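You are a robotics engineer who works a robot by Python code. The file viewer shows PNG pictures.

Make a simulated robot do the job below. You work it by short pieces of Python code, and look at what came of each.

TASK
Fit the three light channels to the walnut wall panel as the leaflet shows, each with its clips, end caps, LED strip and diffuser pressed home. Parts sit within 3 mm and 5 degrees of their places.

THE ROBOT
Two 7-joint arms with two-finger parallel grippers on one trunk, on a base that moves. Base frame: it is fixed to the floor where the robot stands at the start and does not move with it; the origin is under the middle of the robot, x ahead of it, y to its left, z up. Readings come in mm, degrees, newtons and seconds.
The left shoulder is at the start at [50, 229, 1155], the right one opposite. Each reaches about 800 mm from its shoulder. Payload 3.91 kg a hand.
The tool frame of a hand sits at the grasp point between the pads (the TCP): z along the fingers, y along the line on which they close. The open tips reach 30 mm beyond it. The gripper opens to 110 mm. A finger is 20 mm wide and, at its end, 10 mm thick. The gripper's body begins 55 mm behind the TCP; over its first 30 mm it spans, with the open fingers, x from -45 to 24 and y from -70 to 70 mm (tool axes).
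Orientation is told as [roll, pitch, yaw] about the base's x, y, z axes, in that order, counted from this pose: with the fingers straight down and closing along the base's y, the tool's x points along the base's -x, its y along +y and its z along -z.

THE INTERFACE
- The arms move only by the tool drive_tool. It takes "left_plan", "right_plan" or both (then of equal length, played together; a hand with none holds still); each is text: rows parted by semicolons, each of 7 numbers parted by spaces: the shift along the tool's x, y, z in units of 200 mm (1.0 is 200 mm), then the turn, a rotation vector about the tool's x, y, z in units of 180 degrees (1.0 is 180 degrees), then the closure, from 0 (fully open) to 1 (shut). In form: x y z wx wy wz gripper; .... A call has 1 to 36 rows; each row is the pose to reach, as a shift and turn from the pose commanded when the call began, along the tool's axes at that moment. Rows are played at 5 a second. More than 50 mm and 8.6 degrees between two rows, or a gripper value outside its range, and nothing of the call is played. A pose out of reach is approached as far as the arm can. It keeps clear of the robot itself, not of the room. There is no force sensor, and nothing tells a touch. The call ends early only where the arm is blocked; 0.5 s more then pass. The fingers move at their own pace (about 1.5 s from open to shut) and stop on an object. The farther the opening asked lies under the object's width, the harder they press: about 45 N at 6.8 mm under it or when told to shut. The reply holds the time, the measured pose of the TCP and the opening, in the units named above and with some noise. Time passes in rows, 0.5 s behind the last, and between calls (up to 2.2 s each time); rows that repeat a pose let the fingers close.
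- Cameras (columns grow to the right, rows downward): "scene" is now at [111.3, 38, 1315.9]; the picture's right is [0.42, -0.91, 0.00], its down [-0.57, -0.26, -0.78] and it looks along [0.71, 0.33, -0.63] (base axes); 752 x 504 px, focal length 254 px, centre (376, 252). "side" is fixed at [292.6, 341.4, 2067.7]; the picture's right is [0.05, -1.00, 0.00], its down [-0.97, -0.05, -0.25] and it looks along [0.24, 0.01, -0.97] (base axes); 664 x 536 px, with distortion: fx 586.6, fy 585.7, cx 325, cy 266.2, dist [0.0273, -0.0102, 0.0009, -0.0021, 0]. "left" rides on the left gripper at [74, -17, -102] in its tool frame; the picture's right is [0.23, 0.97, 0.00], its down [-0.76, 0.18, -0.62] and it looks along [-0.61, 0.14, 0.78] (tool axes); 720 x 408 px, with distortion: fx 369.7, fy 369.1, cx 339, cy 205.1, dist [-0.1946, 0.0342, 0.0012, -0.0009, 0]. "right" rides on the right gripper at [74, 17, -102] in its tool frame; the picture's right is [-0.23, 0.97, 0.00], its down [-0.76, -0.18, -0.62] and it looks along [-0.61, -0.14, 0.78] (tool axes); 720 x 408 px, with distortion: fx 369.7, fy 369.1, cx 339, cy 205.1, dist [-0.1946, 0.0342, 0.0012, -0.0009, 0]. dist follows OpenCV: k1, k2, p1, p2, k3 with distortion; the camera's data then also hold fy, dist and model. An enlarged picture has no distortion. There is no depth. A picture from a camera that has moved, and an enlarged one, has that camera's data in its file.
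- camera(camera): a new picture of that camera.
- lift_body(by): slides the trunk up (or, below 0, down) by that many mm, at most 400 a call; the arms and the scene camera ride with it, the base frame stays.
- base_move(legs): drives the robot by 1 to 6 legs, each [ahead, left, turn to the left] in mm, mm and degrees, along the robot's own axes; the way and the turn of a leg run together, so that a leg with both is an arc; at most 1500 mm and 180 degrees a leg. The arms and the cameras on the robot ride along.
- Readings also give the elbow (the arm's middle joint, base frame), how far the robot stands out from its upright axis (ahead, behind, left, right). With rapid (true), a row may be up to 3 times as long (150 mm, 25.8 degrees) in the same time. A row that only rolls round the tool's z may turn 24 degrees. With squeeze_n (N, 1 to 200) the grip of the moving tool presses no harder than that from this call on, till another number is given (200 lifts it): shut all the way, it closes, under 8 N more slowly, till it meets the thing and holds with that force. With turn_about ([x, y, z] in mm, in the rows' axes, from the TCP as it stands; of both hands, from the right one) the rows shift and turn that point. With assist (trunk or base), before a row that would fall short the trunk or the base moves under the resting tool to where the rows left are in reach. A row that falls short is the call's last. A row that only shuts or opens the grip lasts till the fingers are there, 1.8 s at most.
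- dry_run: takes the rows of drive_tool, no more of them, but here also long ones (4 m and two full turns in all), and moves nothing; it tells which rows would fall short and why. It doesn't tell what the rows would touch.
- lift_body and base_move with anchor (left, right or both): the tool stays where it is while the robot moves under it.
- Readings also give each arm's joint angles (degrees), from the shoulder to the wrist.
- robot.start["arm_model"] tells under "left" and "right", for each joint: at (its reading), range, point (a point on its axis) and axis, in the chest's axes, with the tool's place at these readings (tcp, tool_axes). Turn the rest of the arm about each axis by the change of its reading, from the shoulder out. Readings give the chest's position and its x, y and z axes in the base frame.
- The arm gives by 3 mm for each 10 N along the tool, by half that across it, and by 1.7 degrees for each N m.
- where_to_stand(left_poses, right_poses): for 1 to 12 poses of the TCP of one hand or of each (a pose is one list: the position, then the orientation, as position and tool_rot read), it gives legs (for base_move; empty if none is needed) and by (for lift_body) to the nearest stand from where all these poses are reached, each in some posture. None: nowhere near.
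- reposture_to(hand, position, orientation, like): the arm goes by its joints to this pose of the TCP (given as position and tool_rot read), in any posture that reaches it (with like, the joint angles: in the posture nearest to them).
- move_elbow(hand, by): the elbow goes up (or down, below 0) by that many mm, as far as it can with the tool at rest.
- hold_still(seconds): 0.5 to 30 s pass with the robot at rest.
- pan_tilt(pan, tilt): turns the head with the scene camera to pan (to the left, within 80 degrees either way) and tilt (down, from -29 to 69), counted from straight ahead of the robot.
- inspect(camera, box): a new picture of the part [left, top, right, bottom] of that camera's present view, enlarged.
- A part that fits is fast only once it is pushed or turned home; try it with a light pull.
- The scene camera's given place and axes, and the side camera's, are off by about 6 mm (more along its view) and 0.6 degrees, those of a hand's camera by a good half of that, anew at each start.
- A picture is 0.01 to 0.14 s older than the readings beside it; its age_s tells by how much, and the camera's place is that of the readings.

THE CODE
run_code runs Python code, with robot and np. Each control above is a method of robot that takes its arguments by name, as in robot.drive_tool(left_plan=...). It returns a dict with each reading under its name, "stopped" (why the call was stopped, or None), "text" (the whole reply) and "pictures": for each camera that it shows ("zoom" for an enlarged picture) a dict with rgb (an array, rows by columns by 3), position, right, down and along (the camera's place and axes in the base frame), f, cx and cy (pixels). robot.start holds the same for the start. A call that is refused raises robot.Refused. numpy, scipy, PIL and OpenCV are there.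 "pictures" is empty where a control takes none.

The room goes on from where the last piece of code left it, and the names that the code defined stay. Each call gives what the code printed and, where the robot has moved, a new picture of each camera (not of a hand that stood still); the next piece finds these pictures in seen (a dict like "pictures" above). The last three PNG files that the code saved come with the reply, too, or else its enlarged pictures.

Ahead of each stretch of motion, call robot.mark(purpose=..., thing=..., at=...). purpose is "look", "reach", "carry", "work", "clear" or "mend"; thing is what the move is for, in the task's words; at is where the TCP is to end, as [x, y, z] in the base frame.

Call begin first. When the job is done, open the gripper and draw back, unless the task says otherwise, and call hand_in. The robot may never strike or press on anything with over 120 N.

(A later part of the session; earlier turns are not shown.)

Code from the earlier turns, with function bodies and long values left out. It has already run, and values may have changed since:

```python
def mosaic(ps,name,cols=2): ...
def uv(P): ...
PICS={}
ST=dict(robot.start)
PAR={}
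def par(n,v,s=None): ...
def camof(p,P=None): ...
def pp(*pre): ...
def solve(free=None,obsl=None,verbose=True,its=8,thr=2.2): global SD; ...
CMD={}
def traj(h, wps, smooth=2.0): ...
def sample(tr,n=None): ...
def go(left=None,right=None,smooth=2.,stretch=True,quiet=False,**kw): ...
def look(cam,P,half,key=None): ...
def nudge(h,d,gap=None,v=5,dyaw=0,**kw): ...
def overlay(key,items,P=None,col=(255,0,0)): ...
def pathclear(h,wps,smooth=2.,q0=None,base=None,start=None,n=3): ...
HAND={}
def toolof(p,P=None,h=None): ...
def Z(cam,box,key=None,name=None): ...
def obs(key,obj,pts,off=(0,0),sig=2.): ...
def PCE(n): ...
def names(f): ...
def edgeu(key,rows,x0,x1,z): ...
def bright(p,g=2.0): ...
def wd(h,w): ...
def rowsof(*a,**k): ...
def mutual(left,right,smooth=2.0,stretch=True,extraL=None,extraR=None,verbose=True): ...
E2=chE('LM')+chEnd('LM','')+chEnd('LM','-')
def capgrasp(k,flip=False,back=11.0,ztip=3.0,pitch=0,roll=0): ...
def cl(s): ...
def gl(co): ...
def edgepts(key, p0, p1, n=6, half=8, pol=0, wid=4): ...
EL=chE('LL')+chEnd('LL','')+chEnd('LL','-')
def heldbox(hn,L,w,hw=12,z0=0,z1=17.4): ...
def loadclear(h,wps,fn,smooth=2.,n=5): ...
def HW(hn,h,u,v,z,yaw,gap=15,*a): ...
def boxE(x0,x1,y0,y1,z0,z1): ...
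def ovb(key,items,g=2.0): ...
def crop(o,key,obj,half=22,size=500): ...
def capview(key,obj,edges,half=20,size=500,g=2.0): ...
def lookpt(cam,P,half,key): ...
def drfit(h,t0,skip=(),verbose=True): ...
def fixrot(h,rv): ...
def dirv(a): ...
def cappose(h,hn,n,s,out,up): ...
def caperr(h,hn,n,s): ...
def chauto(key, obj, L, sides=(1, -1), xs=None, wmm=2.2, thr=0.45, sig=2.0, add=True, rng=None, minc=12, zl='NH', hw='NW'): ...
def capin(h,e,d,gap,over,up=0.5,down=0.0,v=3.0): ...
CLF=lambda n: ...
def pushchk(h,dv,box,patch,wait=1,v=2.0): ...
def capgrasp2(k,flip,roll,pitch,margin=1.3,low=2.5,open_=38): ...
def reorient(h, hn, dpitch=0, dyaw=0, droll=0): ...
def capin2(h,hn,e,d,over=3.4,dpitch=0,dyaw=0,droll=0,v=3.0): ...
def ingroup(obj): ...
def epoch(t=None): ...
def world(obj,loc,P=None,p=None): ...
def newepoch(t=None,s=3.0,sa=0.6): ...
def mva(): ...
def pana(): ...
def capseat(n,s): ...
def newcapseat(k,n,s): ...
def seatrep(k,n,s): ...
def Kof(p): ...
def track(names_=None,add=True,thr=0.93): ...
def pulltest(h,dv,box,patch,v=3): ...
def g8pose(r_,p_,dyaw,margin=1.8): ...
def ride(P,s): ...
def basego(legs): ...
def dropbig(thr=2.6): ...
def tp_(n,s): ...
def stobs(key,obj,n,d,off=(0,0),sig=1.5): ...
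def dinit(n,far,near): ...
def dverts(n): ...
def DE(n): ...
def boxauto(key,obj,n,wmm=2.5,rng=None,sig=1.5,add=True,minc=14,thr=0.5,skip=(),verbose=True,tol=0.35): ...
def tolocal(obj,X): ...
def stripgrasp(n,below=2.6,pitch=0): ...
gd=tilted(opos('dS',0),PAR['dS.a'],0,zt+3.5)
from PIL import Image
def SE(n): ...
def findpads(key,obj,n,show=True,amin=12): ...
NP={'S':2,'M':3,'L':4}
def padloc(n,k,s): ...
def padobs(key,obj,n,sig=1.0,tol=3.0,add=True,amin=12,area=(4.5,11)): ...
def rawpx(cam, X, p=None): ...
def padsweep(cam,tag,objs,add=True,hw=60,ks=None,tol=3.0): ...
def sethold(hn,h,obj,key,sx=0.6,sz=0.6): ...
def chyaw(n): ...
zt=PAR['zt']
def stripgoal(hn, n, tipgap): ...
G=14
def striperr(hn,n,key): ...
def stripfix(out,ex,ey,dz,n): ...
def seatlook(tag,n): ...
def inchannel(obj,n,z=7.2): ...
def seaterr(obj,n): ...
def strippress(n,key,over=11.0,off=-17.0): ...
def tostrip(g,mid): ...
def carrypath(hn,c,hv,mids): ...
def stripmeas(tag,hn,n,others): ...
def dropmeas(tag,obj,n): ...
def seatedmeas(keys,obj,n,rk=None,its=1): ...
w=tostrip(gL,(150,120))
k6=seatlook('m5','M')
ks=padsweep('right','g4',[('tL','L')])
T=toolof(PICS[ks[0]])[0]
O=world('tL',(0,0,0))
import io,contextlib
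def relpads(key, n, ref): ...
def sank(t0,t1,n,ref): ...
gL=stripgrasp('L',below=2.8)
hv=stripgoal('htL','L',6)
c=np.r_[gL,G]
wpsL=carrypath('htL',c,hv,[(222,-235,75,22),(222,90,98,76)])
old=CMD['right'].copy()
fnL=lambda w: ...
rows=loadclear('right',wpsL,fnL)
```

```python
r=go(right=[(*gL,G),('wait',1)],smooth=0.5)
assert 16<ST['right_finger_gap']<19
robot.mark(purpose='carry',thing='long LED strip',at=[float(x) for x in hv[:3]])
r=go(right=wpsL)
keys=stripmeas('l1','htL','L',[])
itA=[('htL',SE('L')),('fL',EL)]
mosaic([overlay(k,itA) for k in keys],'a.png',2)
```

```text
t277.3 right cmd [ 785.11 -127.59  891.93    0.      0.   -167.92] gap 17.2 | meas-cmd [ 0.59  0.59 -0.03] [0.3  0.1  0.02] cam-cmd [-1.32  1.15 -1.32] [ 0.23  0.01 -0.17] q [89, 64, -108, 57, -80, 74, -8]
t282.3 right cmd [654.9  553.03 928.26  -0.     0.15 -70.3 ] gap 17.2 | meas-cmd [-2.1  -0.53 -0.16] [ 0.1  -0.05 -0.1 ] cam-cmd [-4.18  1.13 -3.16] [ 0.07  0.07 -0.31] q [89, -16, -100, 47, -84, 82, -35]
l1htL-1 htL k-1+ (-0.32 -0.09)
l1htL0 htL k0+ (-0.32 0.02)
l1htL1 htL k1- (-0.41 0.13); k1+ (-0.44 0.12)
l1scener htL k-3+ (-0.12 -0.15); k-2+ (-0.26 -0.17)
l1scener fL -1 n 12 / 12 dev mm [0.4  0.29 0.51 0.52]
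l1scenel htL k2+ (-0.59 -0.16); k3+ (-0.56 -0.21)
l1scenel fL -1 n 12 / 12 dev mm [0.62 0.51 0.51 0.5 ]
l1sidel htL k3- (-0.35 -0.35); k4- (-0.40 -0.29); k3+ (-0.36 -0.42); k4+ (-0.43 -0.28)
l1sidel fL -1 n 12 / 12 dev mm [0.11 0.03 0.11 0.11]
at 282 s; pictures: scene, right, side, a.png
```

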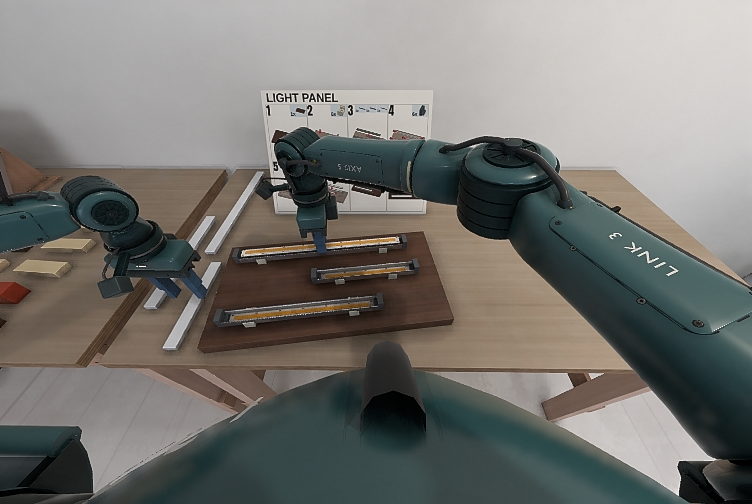

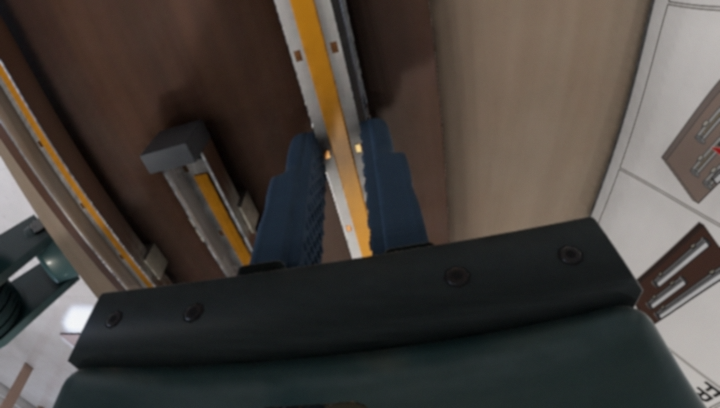

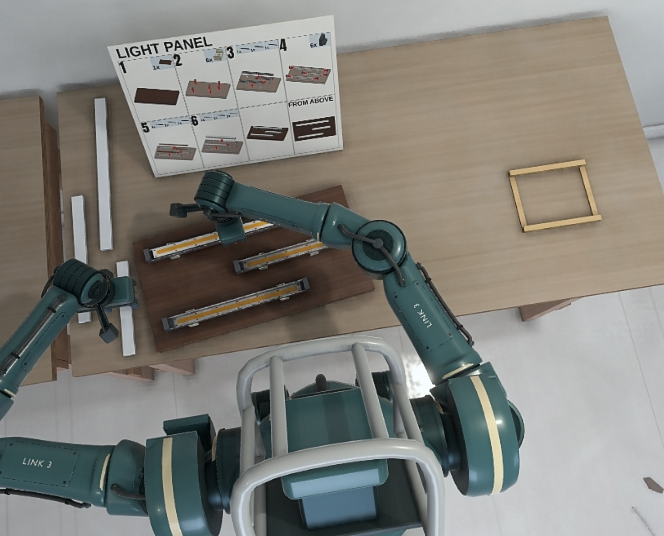

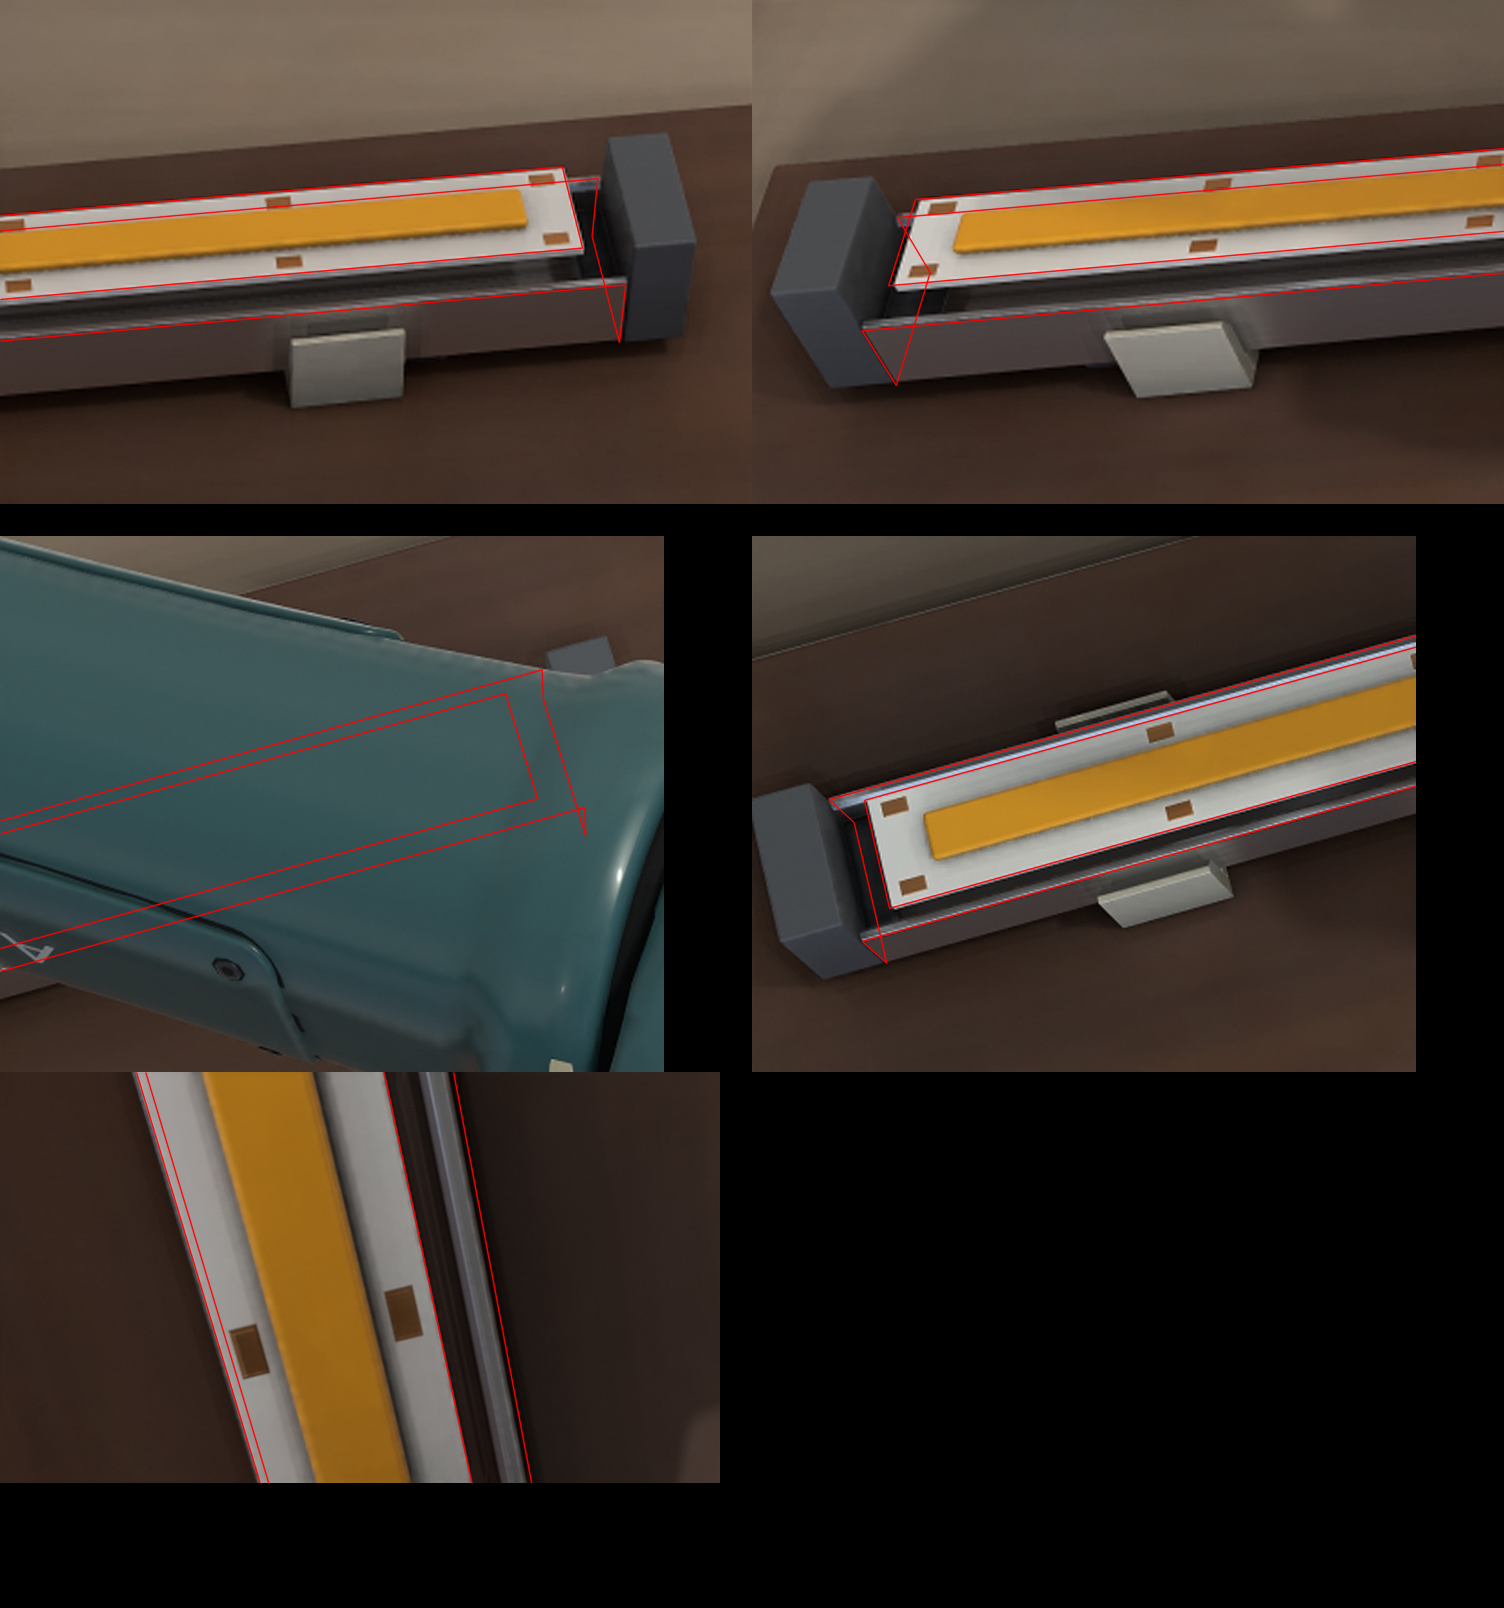

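```python
def morepads(keys,hn,n):
    for k in keys:
        if 'scene' in k:
            o=[q for q in padobs(k,hn,n,add=False,area=(4.5,14)) if q[0][1]=='-PY']
            if o: obs(k,hn,o,(0,0),1.2)
morepads(keys,'htL','L')
chauto('l1g','fL','LL',sides=(1,),wmm=1.5)
obs('l1scener','fL',[(('LL','-NW','NH'),(626,282))],(0,0),1.5);obs('l1scenel','fL',[(('-LL','-NW','NH'),(863-752,328))],(0,0),1.5)
solve(verbose=False);out,ex,ey=striperr('htL','L','l1g');pp('htL');print(toolof(PICS['l1g'])[0]-CMD['right'][:3])
```

```text
l1scener htL k-4- (-0.01 -0.06); k-3- (-0.13 -0.05); k-4+ (-0.04 -0.12); k-3+ (-0.12 -0.15); k-2+ (-0.26 -0.17)
l1scenel htL k2- (-0.59 -0.07); k3- (-0.65 -0.16); k4- (-0.56 -0.11); k2+ (-0.59 -0.16); k3+ (-0.56 -0.21); k4+ (-0.56 -0.20)
l1g fL 1 n 6 / 6 dev mm [0.48 0.52 0.49 0.51]
left end/centre/right end: axial [0.03 0.03 0.03] lateral [-1.51 -1.68 -1.85] top above wall [7.83 7.78 7.73] tips above wall 5.17
htL.x=0.41(0.19); htL.z=-27.39(0.29); htL.p=-0.09(0.13); htL.r=-0.08(0.48); htL.a=180.00(0.06); htL.y=-0.04(0.11)
[-1.67 -0.15 -0.79]
at 282 s; pictures: none, as the robot has not moved
```

```python
d,dy=stripfix(out,ex,ey,-3.8,'L');d-=0.35*ey;print(d,dy)
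r=nudge('right',d,v=3,dyaw=dy)
keys=stripmeas('l2','htL','L',[]);morepads(keys,'htL','L');chauto('l2g','fL','LL',wmm=1.3)
solve(verbose=False);out,ex,ey=striperr('htL','L','l2g')
mosaic([PICS[k] for k in keys if k!='l2sider'],'a.png',2)
```

```text
[ 1.25  0.47 -3.8 ] 0.057480012555756944
t283.0 right cmd [656.14 553.5  924.46  -0.     0.15 -70.24] gap 17.2 | meas-cmd [-0.94 -1.4  -1.26] [ 0.1  -0.05 -0.16] cam-cmd [-2.67 -1.41 -2.54] [ 0.   -0.01 -0.28] q [88, -16, -100, 46, -84, 82, -36]
l2htL-1 htL k-1+ (-0.07 -0.02)
l2htL0 htL k0+ (0.00 0.04)
l2htL1 htL k1- (-0.01 0.02); k1+ (-0.01 0.02)
l2scener htL k-2- (0.82 -0.66); k-3+ (0.74 -0.67); k-2+ (0.76 -0.75)
l2scener fL -1 n 12 / 12 dev mm [0.6  0.4  0.51 0.51]
l2scenel htL k3- (1.23 -0.80); k2+ (1.10 -0.86); k3+ (1.23 -0.94); k4+ (1.38 -0.96)
l2scenel fL -1 n 12 / 12 dev mm [0.52 0.19 0.51 0.5 ]
l2sidel htL k3- (0.87 -0.18); k4- (0.92 -0.23); k3+ (0.87 -0.21); k4+ (0.91 -0.22)
l2sidel fL -1 n 12 / 12 dev mm [-0.05 -0.05 -0.05 -0.05]
l2scener htL k-4- (0.76 -0.54); k-3- (0.72 -0.61); k-2- (0.82 -0.66); k-4+ (0.69 -0.59); k-3+ (0.74 -0.67); k-2+ (0.76 -0.75)
l2scenel htL k3- (1.23 -0.80); k4- (1.30 -1.00); k2+ (1.10 -0.86); k3+ (1.23 -0.94); k4+ (1.38 -0.96)
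l2g fL 1 n 6 / 6 dev mm [-0.57 -0.57 -0.55 -0.55]
l2g fL -1 n 5 / 5 dev mm [0.12 0.12 0.11 0.15]
left end/centre/right end: axial [0.57 0.57 0.57] lateral [-0.26 -0.35 -0.45] top above wall [4.13 3.9  3.67] tips above wall 1.14
at 283 s; pictures: scene, right, side, a.png
```

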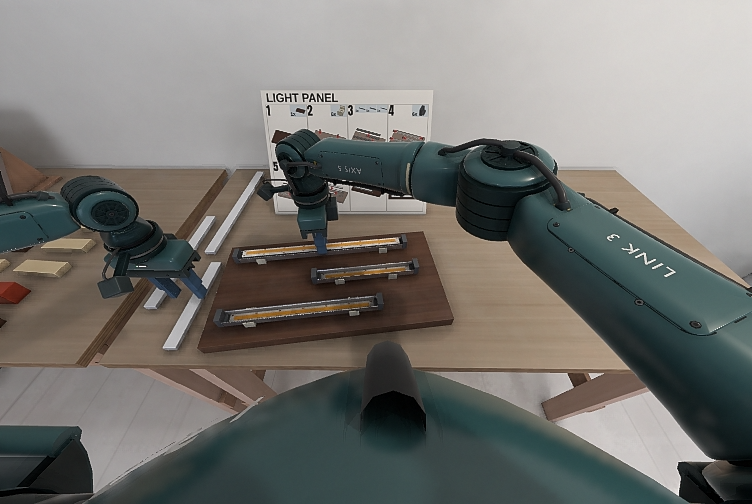

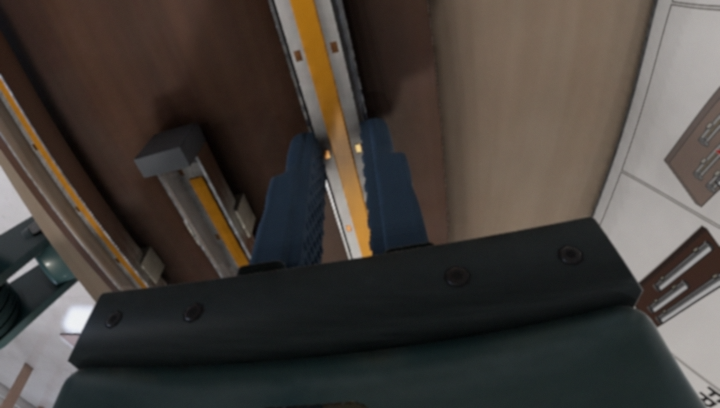

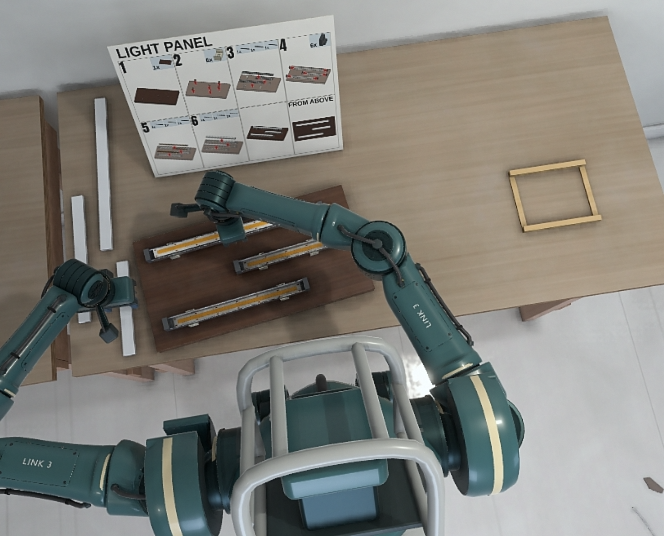

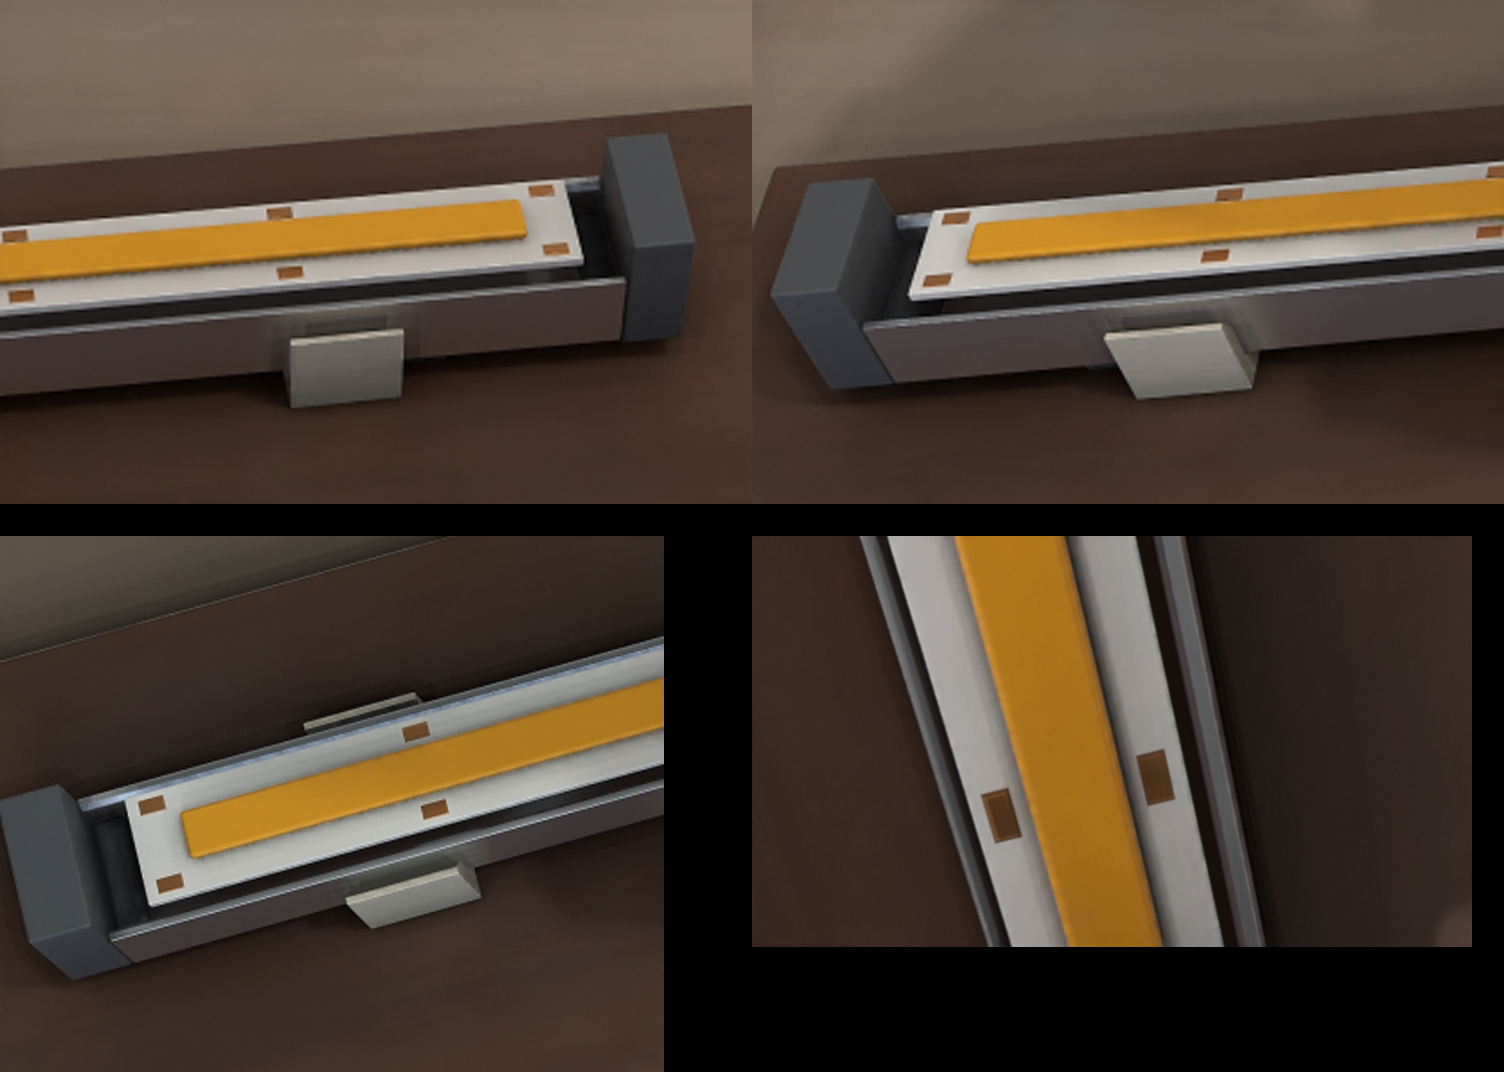

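```python
c=CMD['right'].copy();c[:3]+=-0.4*ex+0.15*ey
r=go(right=[(*c,3),(*c[:6],25)],smooth=0.5)
keys=dropmeas('l3','fsL','L')
```

```text
t283.6 right cmd [656.15 553.93 924.46  -0.     0.15 -70.24] gap 25.4 | meas-cmd [-1.05 -0.83  0.04] [ 0.   -0.15  0.14] cam-cmd [-2.88  0.4  -2.02] [ 0.07 -0.04 -0.07] q [88, -16, -100, 46, -84, 82, -36]
l3scener fsL k3+ (0.27 0.90); k2+ (0.34 0.71)
l3scener fL -1 n 12 / 12 dev mm [0.92 0.61 0.83 0.62]
l3scenel fsL k-4+ (0.10 -0.01)
l3scenel fL -1 n 12 / 12 dev mm [0.62 0.3  0.51 0.61]
l3sidel fsL k-3+ (0.34 -0.27)
l3sidel fL -1 n 12 / 12 dev mm [-0.05 -0.13 -0.05 -0.05]
l3fsL-1 fsL k-1+ (1.35 -0.06); k-1- (1.38 -0.15)
l3fsL1 fsL k1+ (1.89 0.20)
l3g fL 1 n 6 / 6 dev mm [-0.49 -0.51 -0.48 -0.51]
l3g fL -1 n 6 / 6 dev mm [-0.19 -0.15 -0.15 -0.12]
fsL axial 0.3 lateral [-0.52 -0.17  0.18] top z over channel origin 8.58
tool -0.7278846638703158 -0.21393207955489882 0.9825633721395661 [-1.65 -0.2  -1.13]
at 284 s; pictures: scene, right, side, a.png
```

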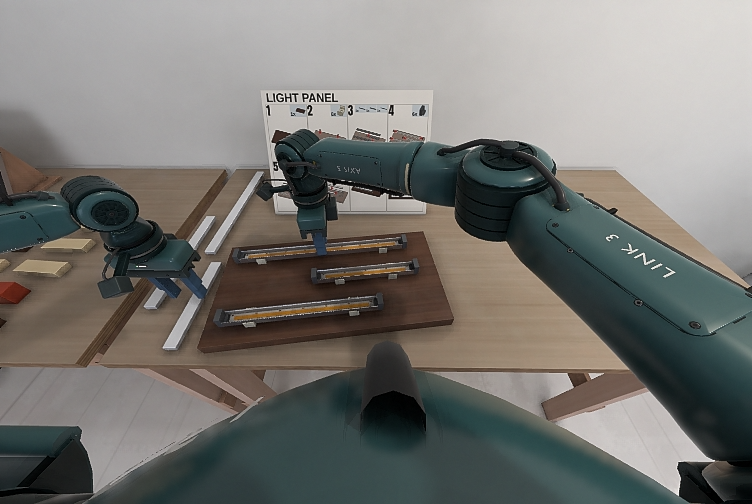

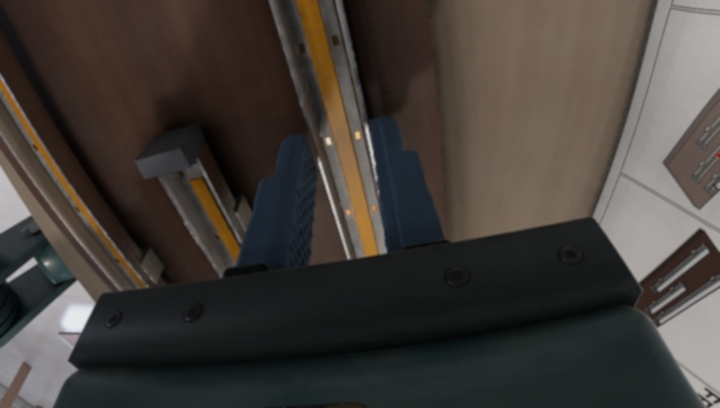

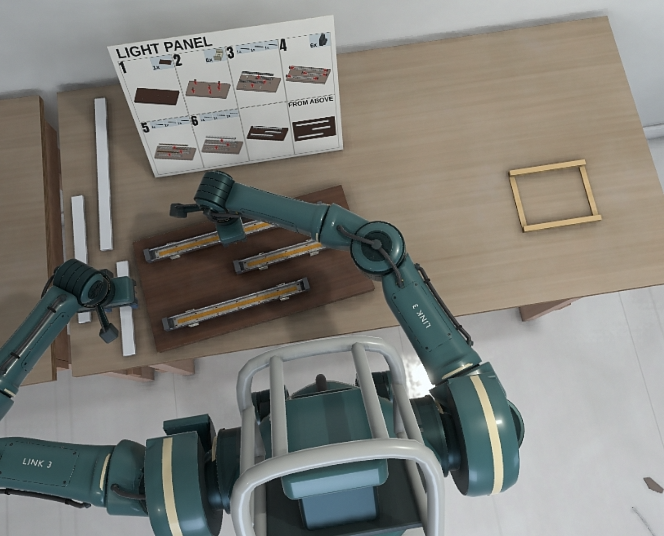

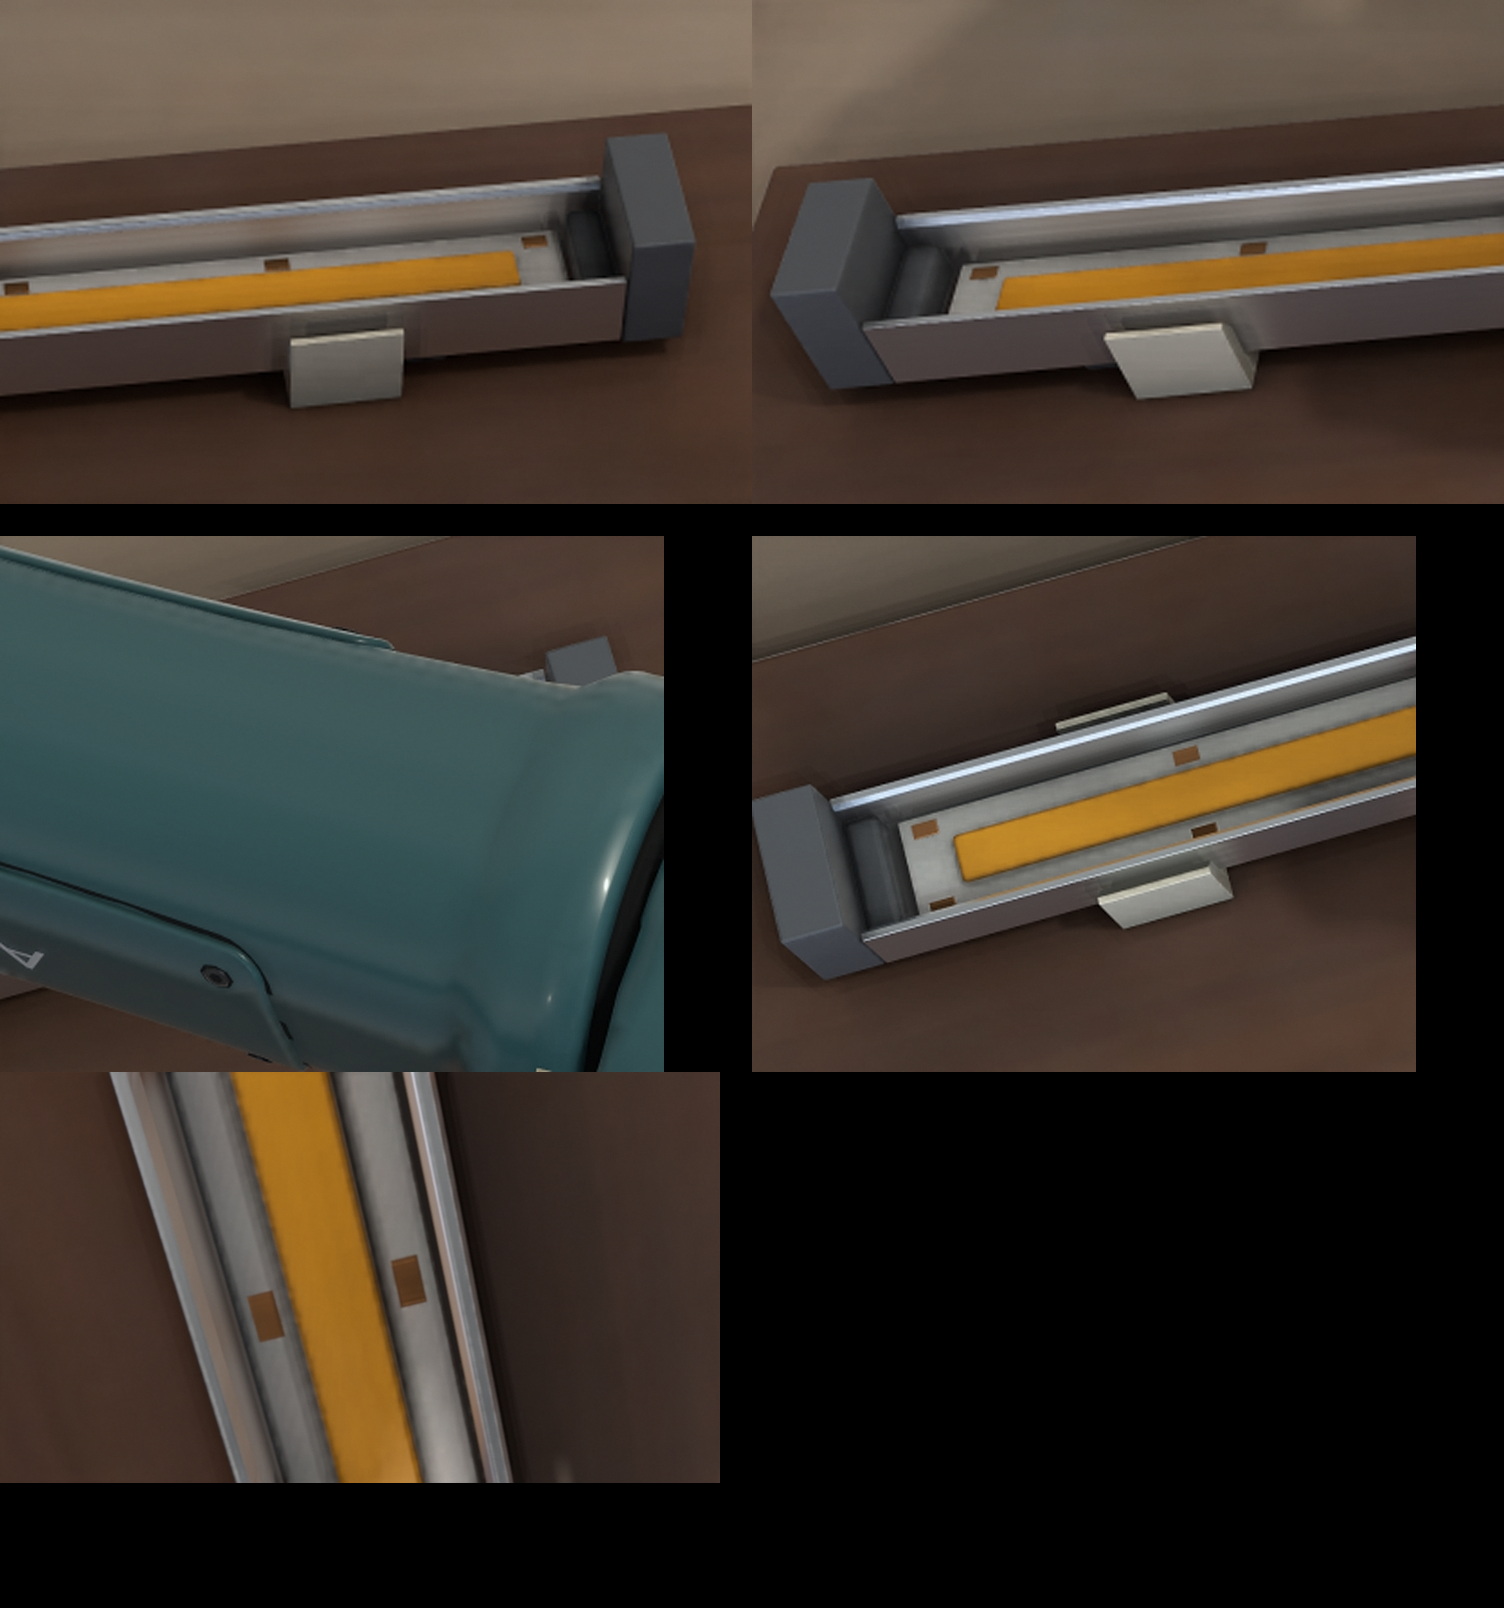

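```python
p=robot.camera(camera='left')['pictures']['left'];Image.fromarray(p['rgb']).resize((1440,816),Image.LANCZOS).save('b.png')
Z('left',[270,0,450,102],'d1a');Z('left',[270,100,450,202],'d1b');Z('left',[240,170,420,272],'d1c');Z('left',[100,0,330,300],'d1d')
look('scene',world('dS',(-75,0,6)),40,'d1e');look('scene',world('dS',(75,0,6)),40,'d1f');look('side',world('dS',(-70,0,6)),42,'d1g');look('side',world('dS',(70,0,6)),42,'d1h')
itD=[('d'+n,DE(n)) for n in 'SML']
mosaic([overlay(k,itD) for k in ['d1a','d1b','d1c','d1d','d1e','d1f']],'a.png',2);pp('d','D');print(gd)
```

```text
DCW=10.48(0.05); DCH=10.77(0.26); DCB=4.93(0.26); dL.x=786.42(0.26); dL.y=860.56(0.24); dL.a=10.41(0.03); DCLL=177.91(0.14); dM.x=590.17(0.28); dM.y=878.63(0.25); dM.a=12.15(0.06); DCLM=137.87(0.17); dS.x=488.57(0.27); dS.y=770.03(0.25); dS.a=12.22(0.08); DCLS=97.93(0.15)
[488.49 770.1  883.16   0.     0.    12.21]
at 284 s; pictures: b.png, a.png
```

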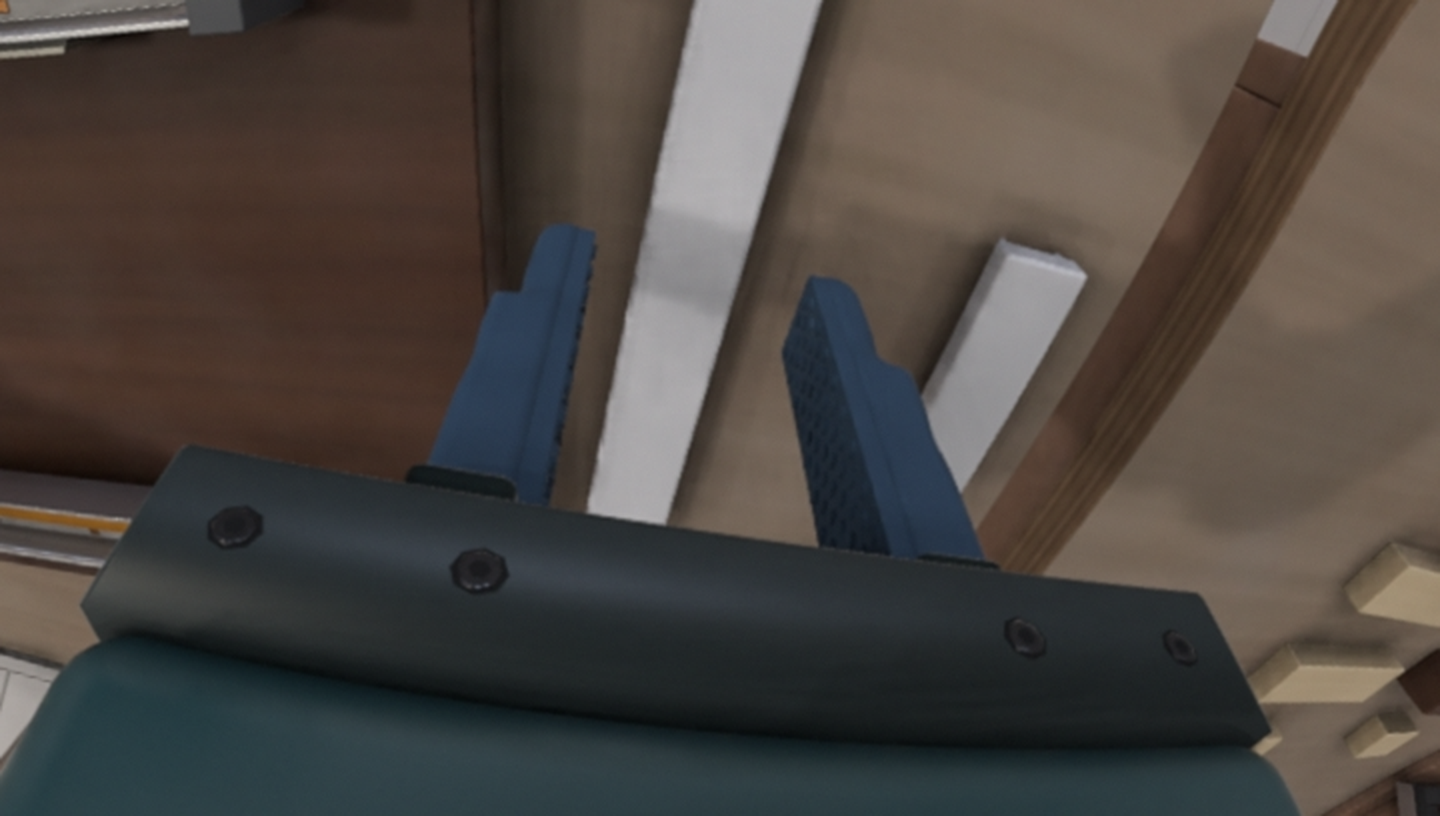

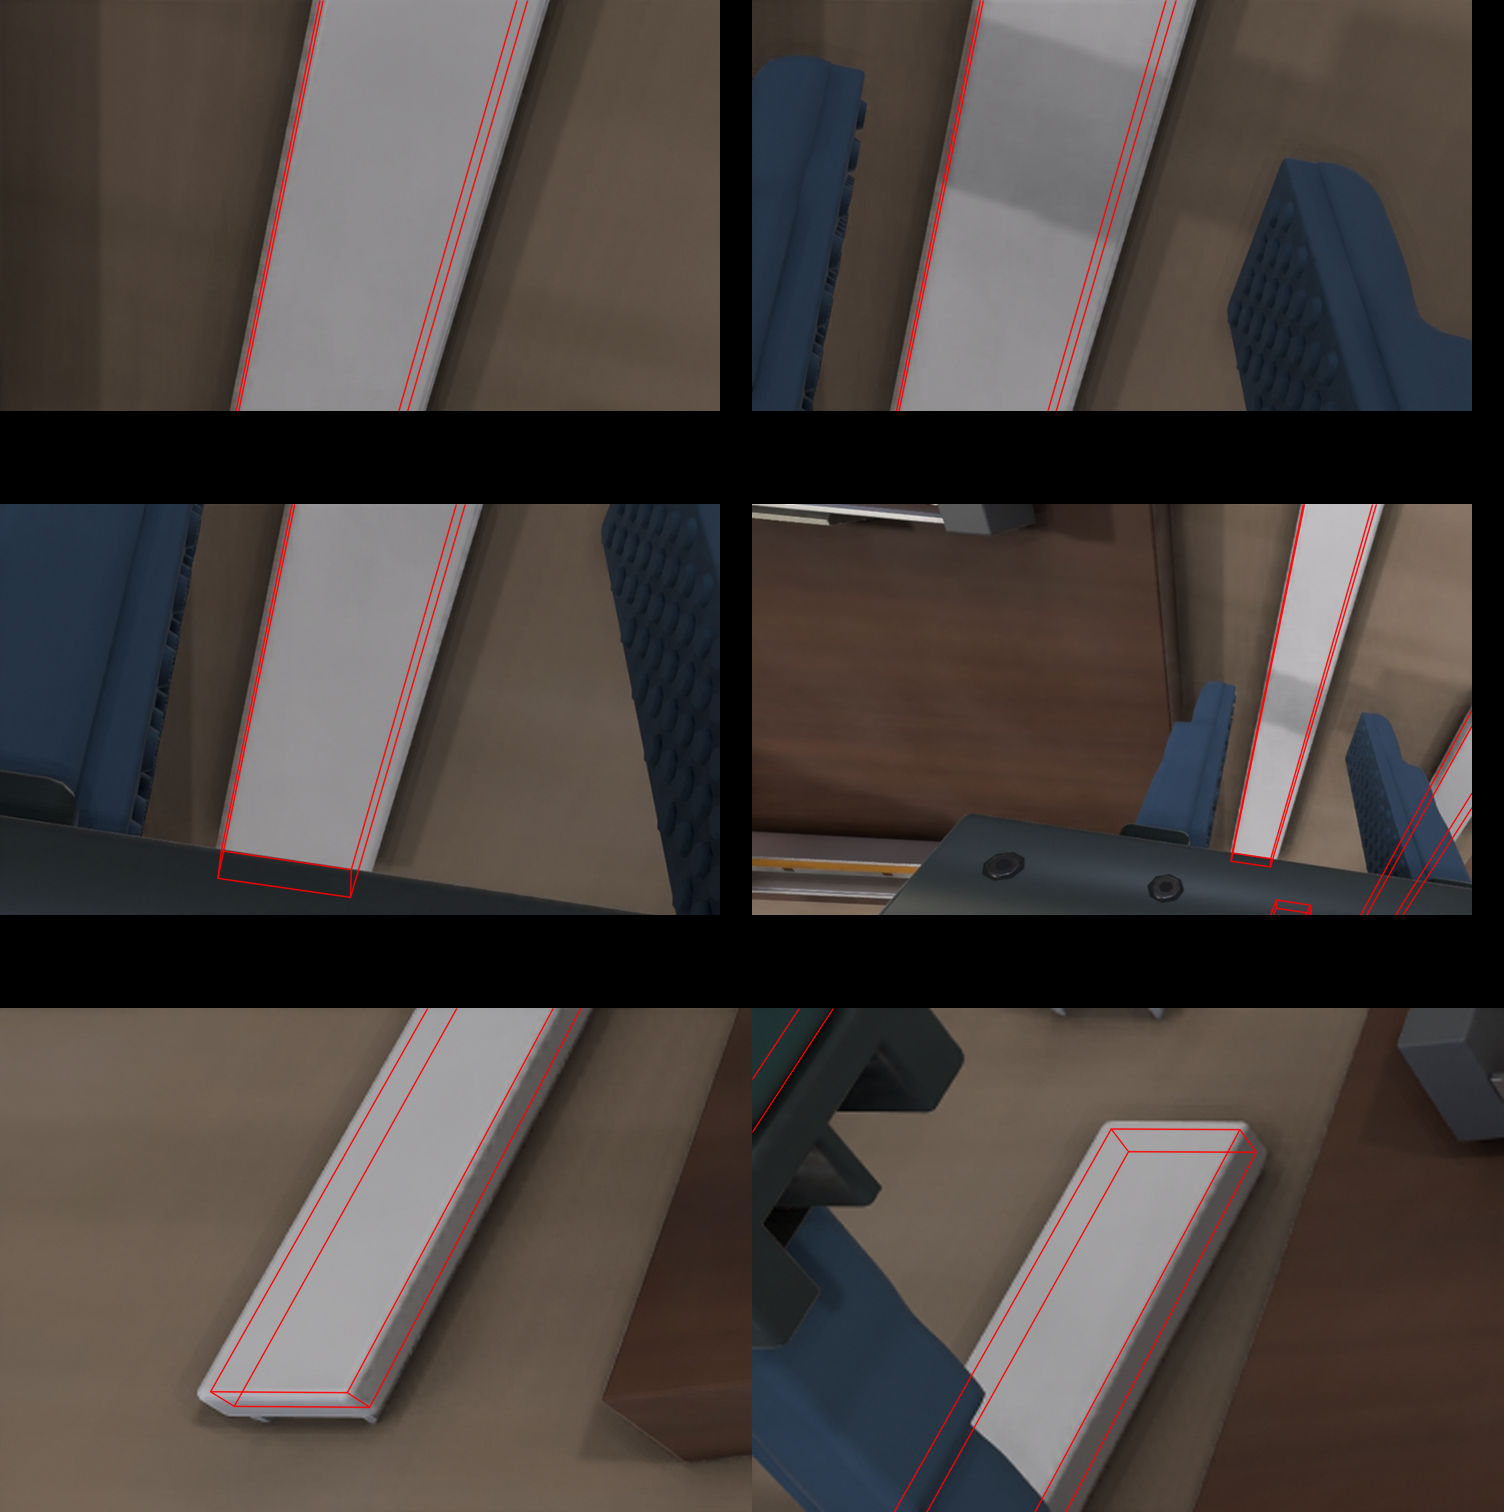

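```python
Z('left',[440,100,600,260],'d1i');Z('left',[0,0,180,60],'d1j')
for k in ['d1a','d1b']: boxauto(k,'dS','S',wmm=2.5)
boxauto('d1c','dS','S',wmm=2.5,rng=lambda x,y:y<320)
boxauto('d1i','dM','M',wmm=2.5,rng=lambda x,y:y<230)
boxauto('d1e','dS','S');boxauto('d1f','dS','S',rng=lambda x,y:y<340);boxauto('d1g','dS','S')
solve(verbose=False);T,R_=toolof(PICS['d1a']);print(T-CMD['left'][:3],ST['left_position'],T);pp('dS')
O=world('dS',(0,0,0));print('offset',(T-O)[:2]@np.array([dirv(12.2)[:2],dirv(102.2)[:2]]).T,T[2]-30-O[2])
pe=[world('pan',(x,y,'PT')) for x in('PA','-PA') for y in('PB','-PB')];print([np.round(uv(q_),1) for q_ in pe],uv(O))
mosaic([overlay(k,itD+[('fM',E2)]) for k in ['d1a','d1i','d1j','d1g']],'a.png',2)
```

```text
d1a dS side+H 15/15 [-0.6 -0.6 -0.6]; side-B 15/15 [0.6 0.6 0.6]
d1b dS side+H 19/19 [-0.5 -0.6 -0.6]; side-B 20/20 [0.5 0.6 0.6]
d1c dS side+H 19/19 [-0.5 -0.5 -0.5]; side-B 19/19 [0.4 0.5 0.5]
d1i dM side+H 9/9 [-0.3 -0.3 -0.3]; side-B 13/13 [0.3 0.3 0.3]; end-B 5/5 [-0.4  0.2]
d1e dS side+H 21/21 [-0.1 -0.2 -0.2]; side-B 22/22 [0.  0.1 0.2]; end-B 5/5 [-0.6  0.2]
d1f dS end+H 5/5 [0.1 0.1]; side+H 15/15 [0.1 0.1 0. ]; side-B 13/13 [-0.2 -0.2 -0.1]
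d1g dS side+H 23/23 [-0.1  0.  -0. ]; side-B 22/22 [0.  0.1 0.1]; end-B 5/5 [0.1 0.1]
[ 0.28 -0.92  2.06] [488.5, 769.7, 913.1] [488.76 769.18 913.22]
dS.x=488.61(0.22); dS.y=770.09(0.21); dS.a=12.19(0.04)
offset [-0.04 -0.93] 33.564323849556104
[array([259.8, 623.3]), array([320.3, 168. ]), array([ 22.5, 591.8]), array([ 83.1, 136.4])] [126.04 651.52]
at 284 s; pictures: a.png
```

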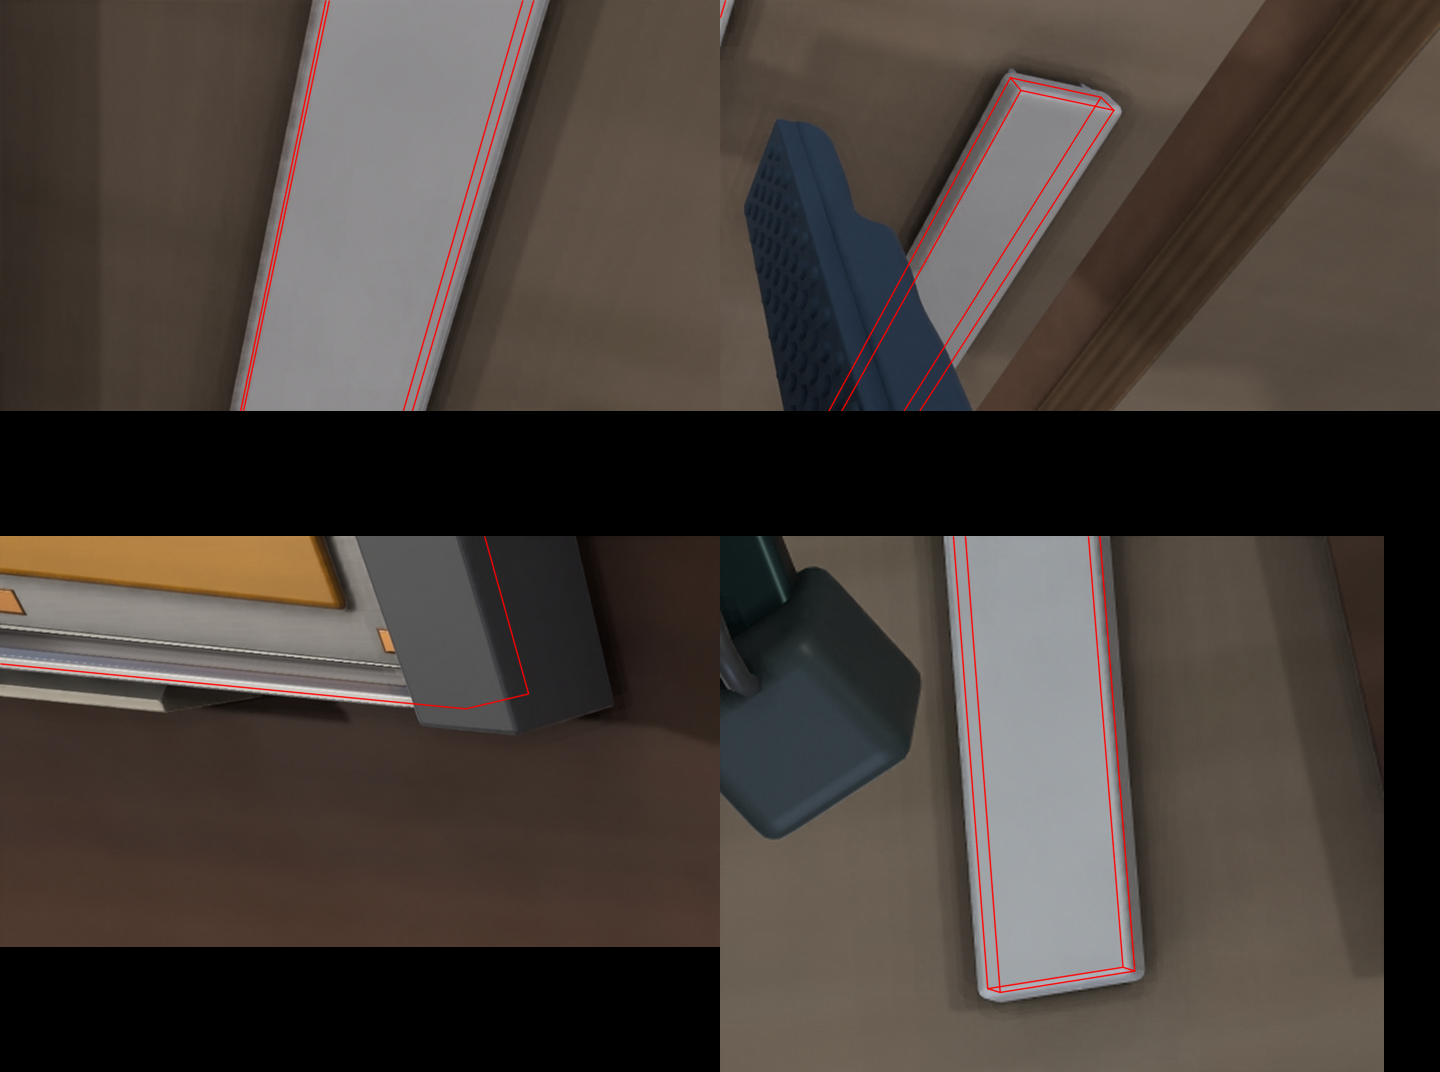

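```python
TLft=toolof(PICS['d1a'])[0].copy();CMD['left'][:3]+=TLft-CMD['left'][:3]
def strippress(n,key,over=11.0,off=-17.0):
    T=toolof(PICS[key])[0];O=world('f'+n,(0,0,'NH'));ex=world('f'+n,(1,0,'NH'))-O;ey=world('f'+n,(0,1,'NH'))-O
    c=CMD['right'].copy();tip=T[2]-30-O[2];P=c[:3]-((T-O)@ex)*ex+(off-(T-O)@ey)*ey
    z=lambda t:c[2]+t-tip
    return [(c[0],c[1],z(7),*c[3:7],6),(P[0],P[1],z(7),*c[3:7],9),(P[0],P[1],z(-5),*c[3:7],6),(P[0],P[1],z(-8.6-over),*c[3:7],3.7),('wait',1)]
w=strippress('L','l3g',off=-16.8);print(np.round(sample(traj('right',w,0.5)),1))
robot.mark(purpose='work',thing='long LED strip',at=[float(w[-2][0]),float(w[-2][1]),float(w[-2][2]+11)])
r=go(right=w,smooth=0.5)
k4=seatlook('l4','L');Z('right',[290,0,440,85],'l4g');Z('right',[270,90,420,260],'l4h');o=track(add=False)
for e in 'rl':
    a,ca=relpads('l3scene'+e,'L','fsL');b,cb=relpads('l4scene'+e,'L','fsL');print(e,a,b,ca)
mosaic([PICS[k] for k in k4+['l4g','l4h']],'a.png',2)
```

```text
[[656.1 553.9 928.6  -0.    0.2 -70.2  25. ]
 [651.  551.8 930.5  -0.    0.2 -70.2  25. ]
 [643.2 548.7 930.5  -0.    0.2 -70.2  25. ]
 [640.8 547.7 926.6  -0.    0.2 -70.2  25. ]
 [640.8 547.7 921.   -0.    0.2 -70.2  25. ]
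 [640.8 547.7 916.6  -0.    0.2 -70.2  25. ]
 [640.8 547.7 913.1  -0.    0.2 -70.2  25. ]
 [640.8 547.7 909.6  -0.    0.2 -70.2  25. ]
 [640.8 547.7 906.2  -0.    0.2 -70.2  25. ]
 [640.8 547.7 903.9  -0.    0.2 -70.2  25. ]
 [640.8 547.7 903.9  -0.    0.2 -70.2  25. ]]
t285.9 right cmd [640.76 547.69 903.87  -0.     0.15 -70.24] gap 25.0 | meas-cmd [-1.66 -0.49 11.23] [ 1.   -0.05  0.04] cam-cmd [-3.49 -0.03 10.34] [ 1.02  0.01 -0.19] q [88, -14, -101, 53, -86, 80, -31]
{'S1': [-0.71, 16.45, 0.98], 'S2': [-1.23, 10.22, 0.96], 'M2': [2.31, 14.39, 0.99], 'L1': [-3.48, 23.99, 0.97]}
r {4: np.float64(6.986373042057857), 3: np.float64(6.80677716667691)} {4: np.float64(5.8414492538683085), 3: np.float64(5.749298190714931)} 0.9509424511058477
l {-3: np.float64(6.157725026397751), -4: np.float64(6.119712136181616)} {-3: np.float64(5.077386660871659), -4: np.float64(4.982966078559369)} 0.9493104942775938
at 286 s; pictures: scene, right, side, a.png
```

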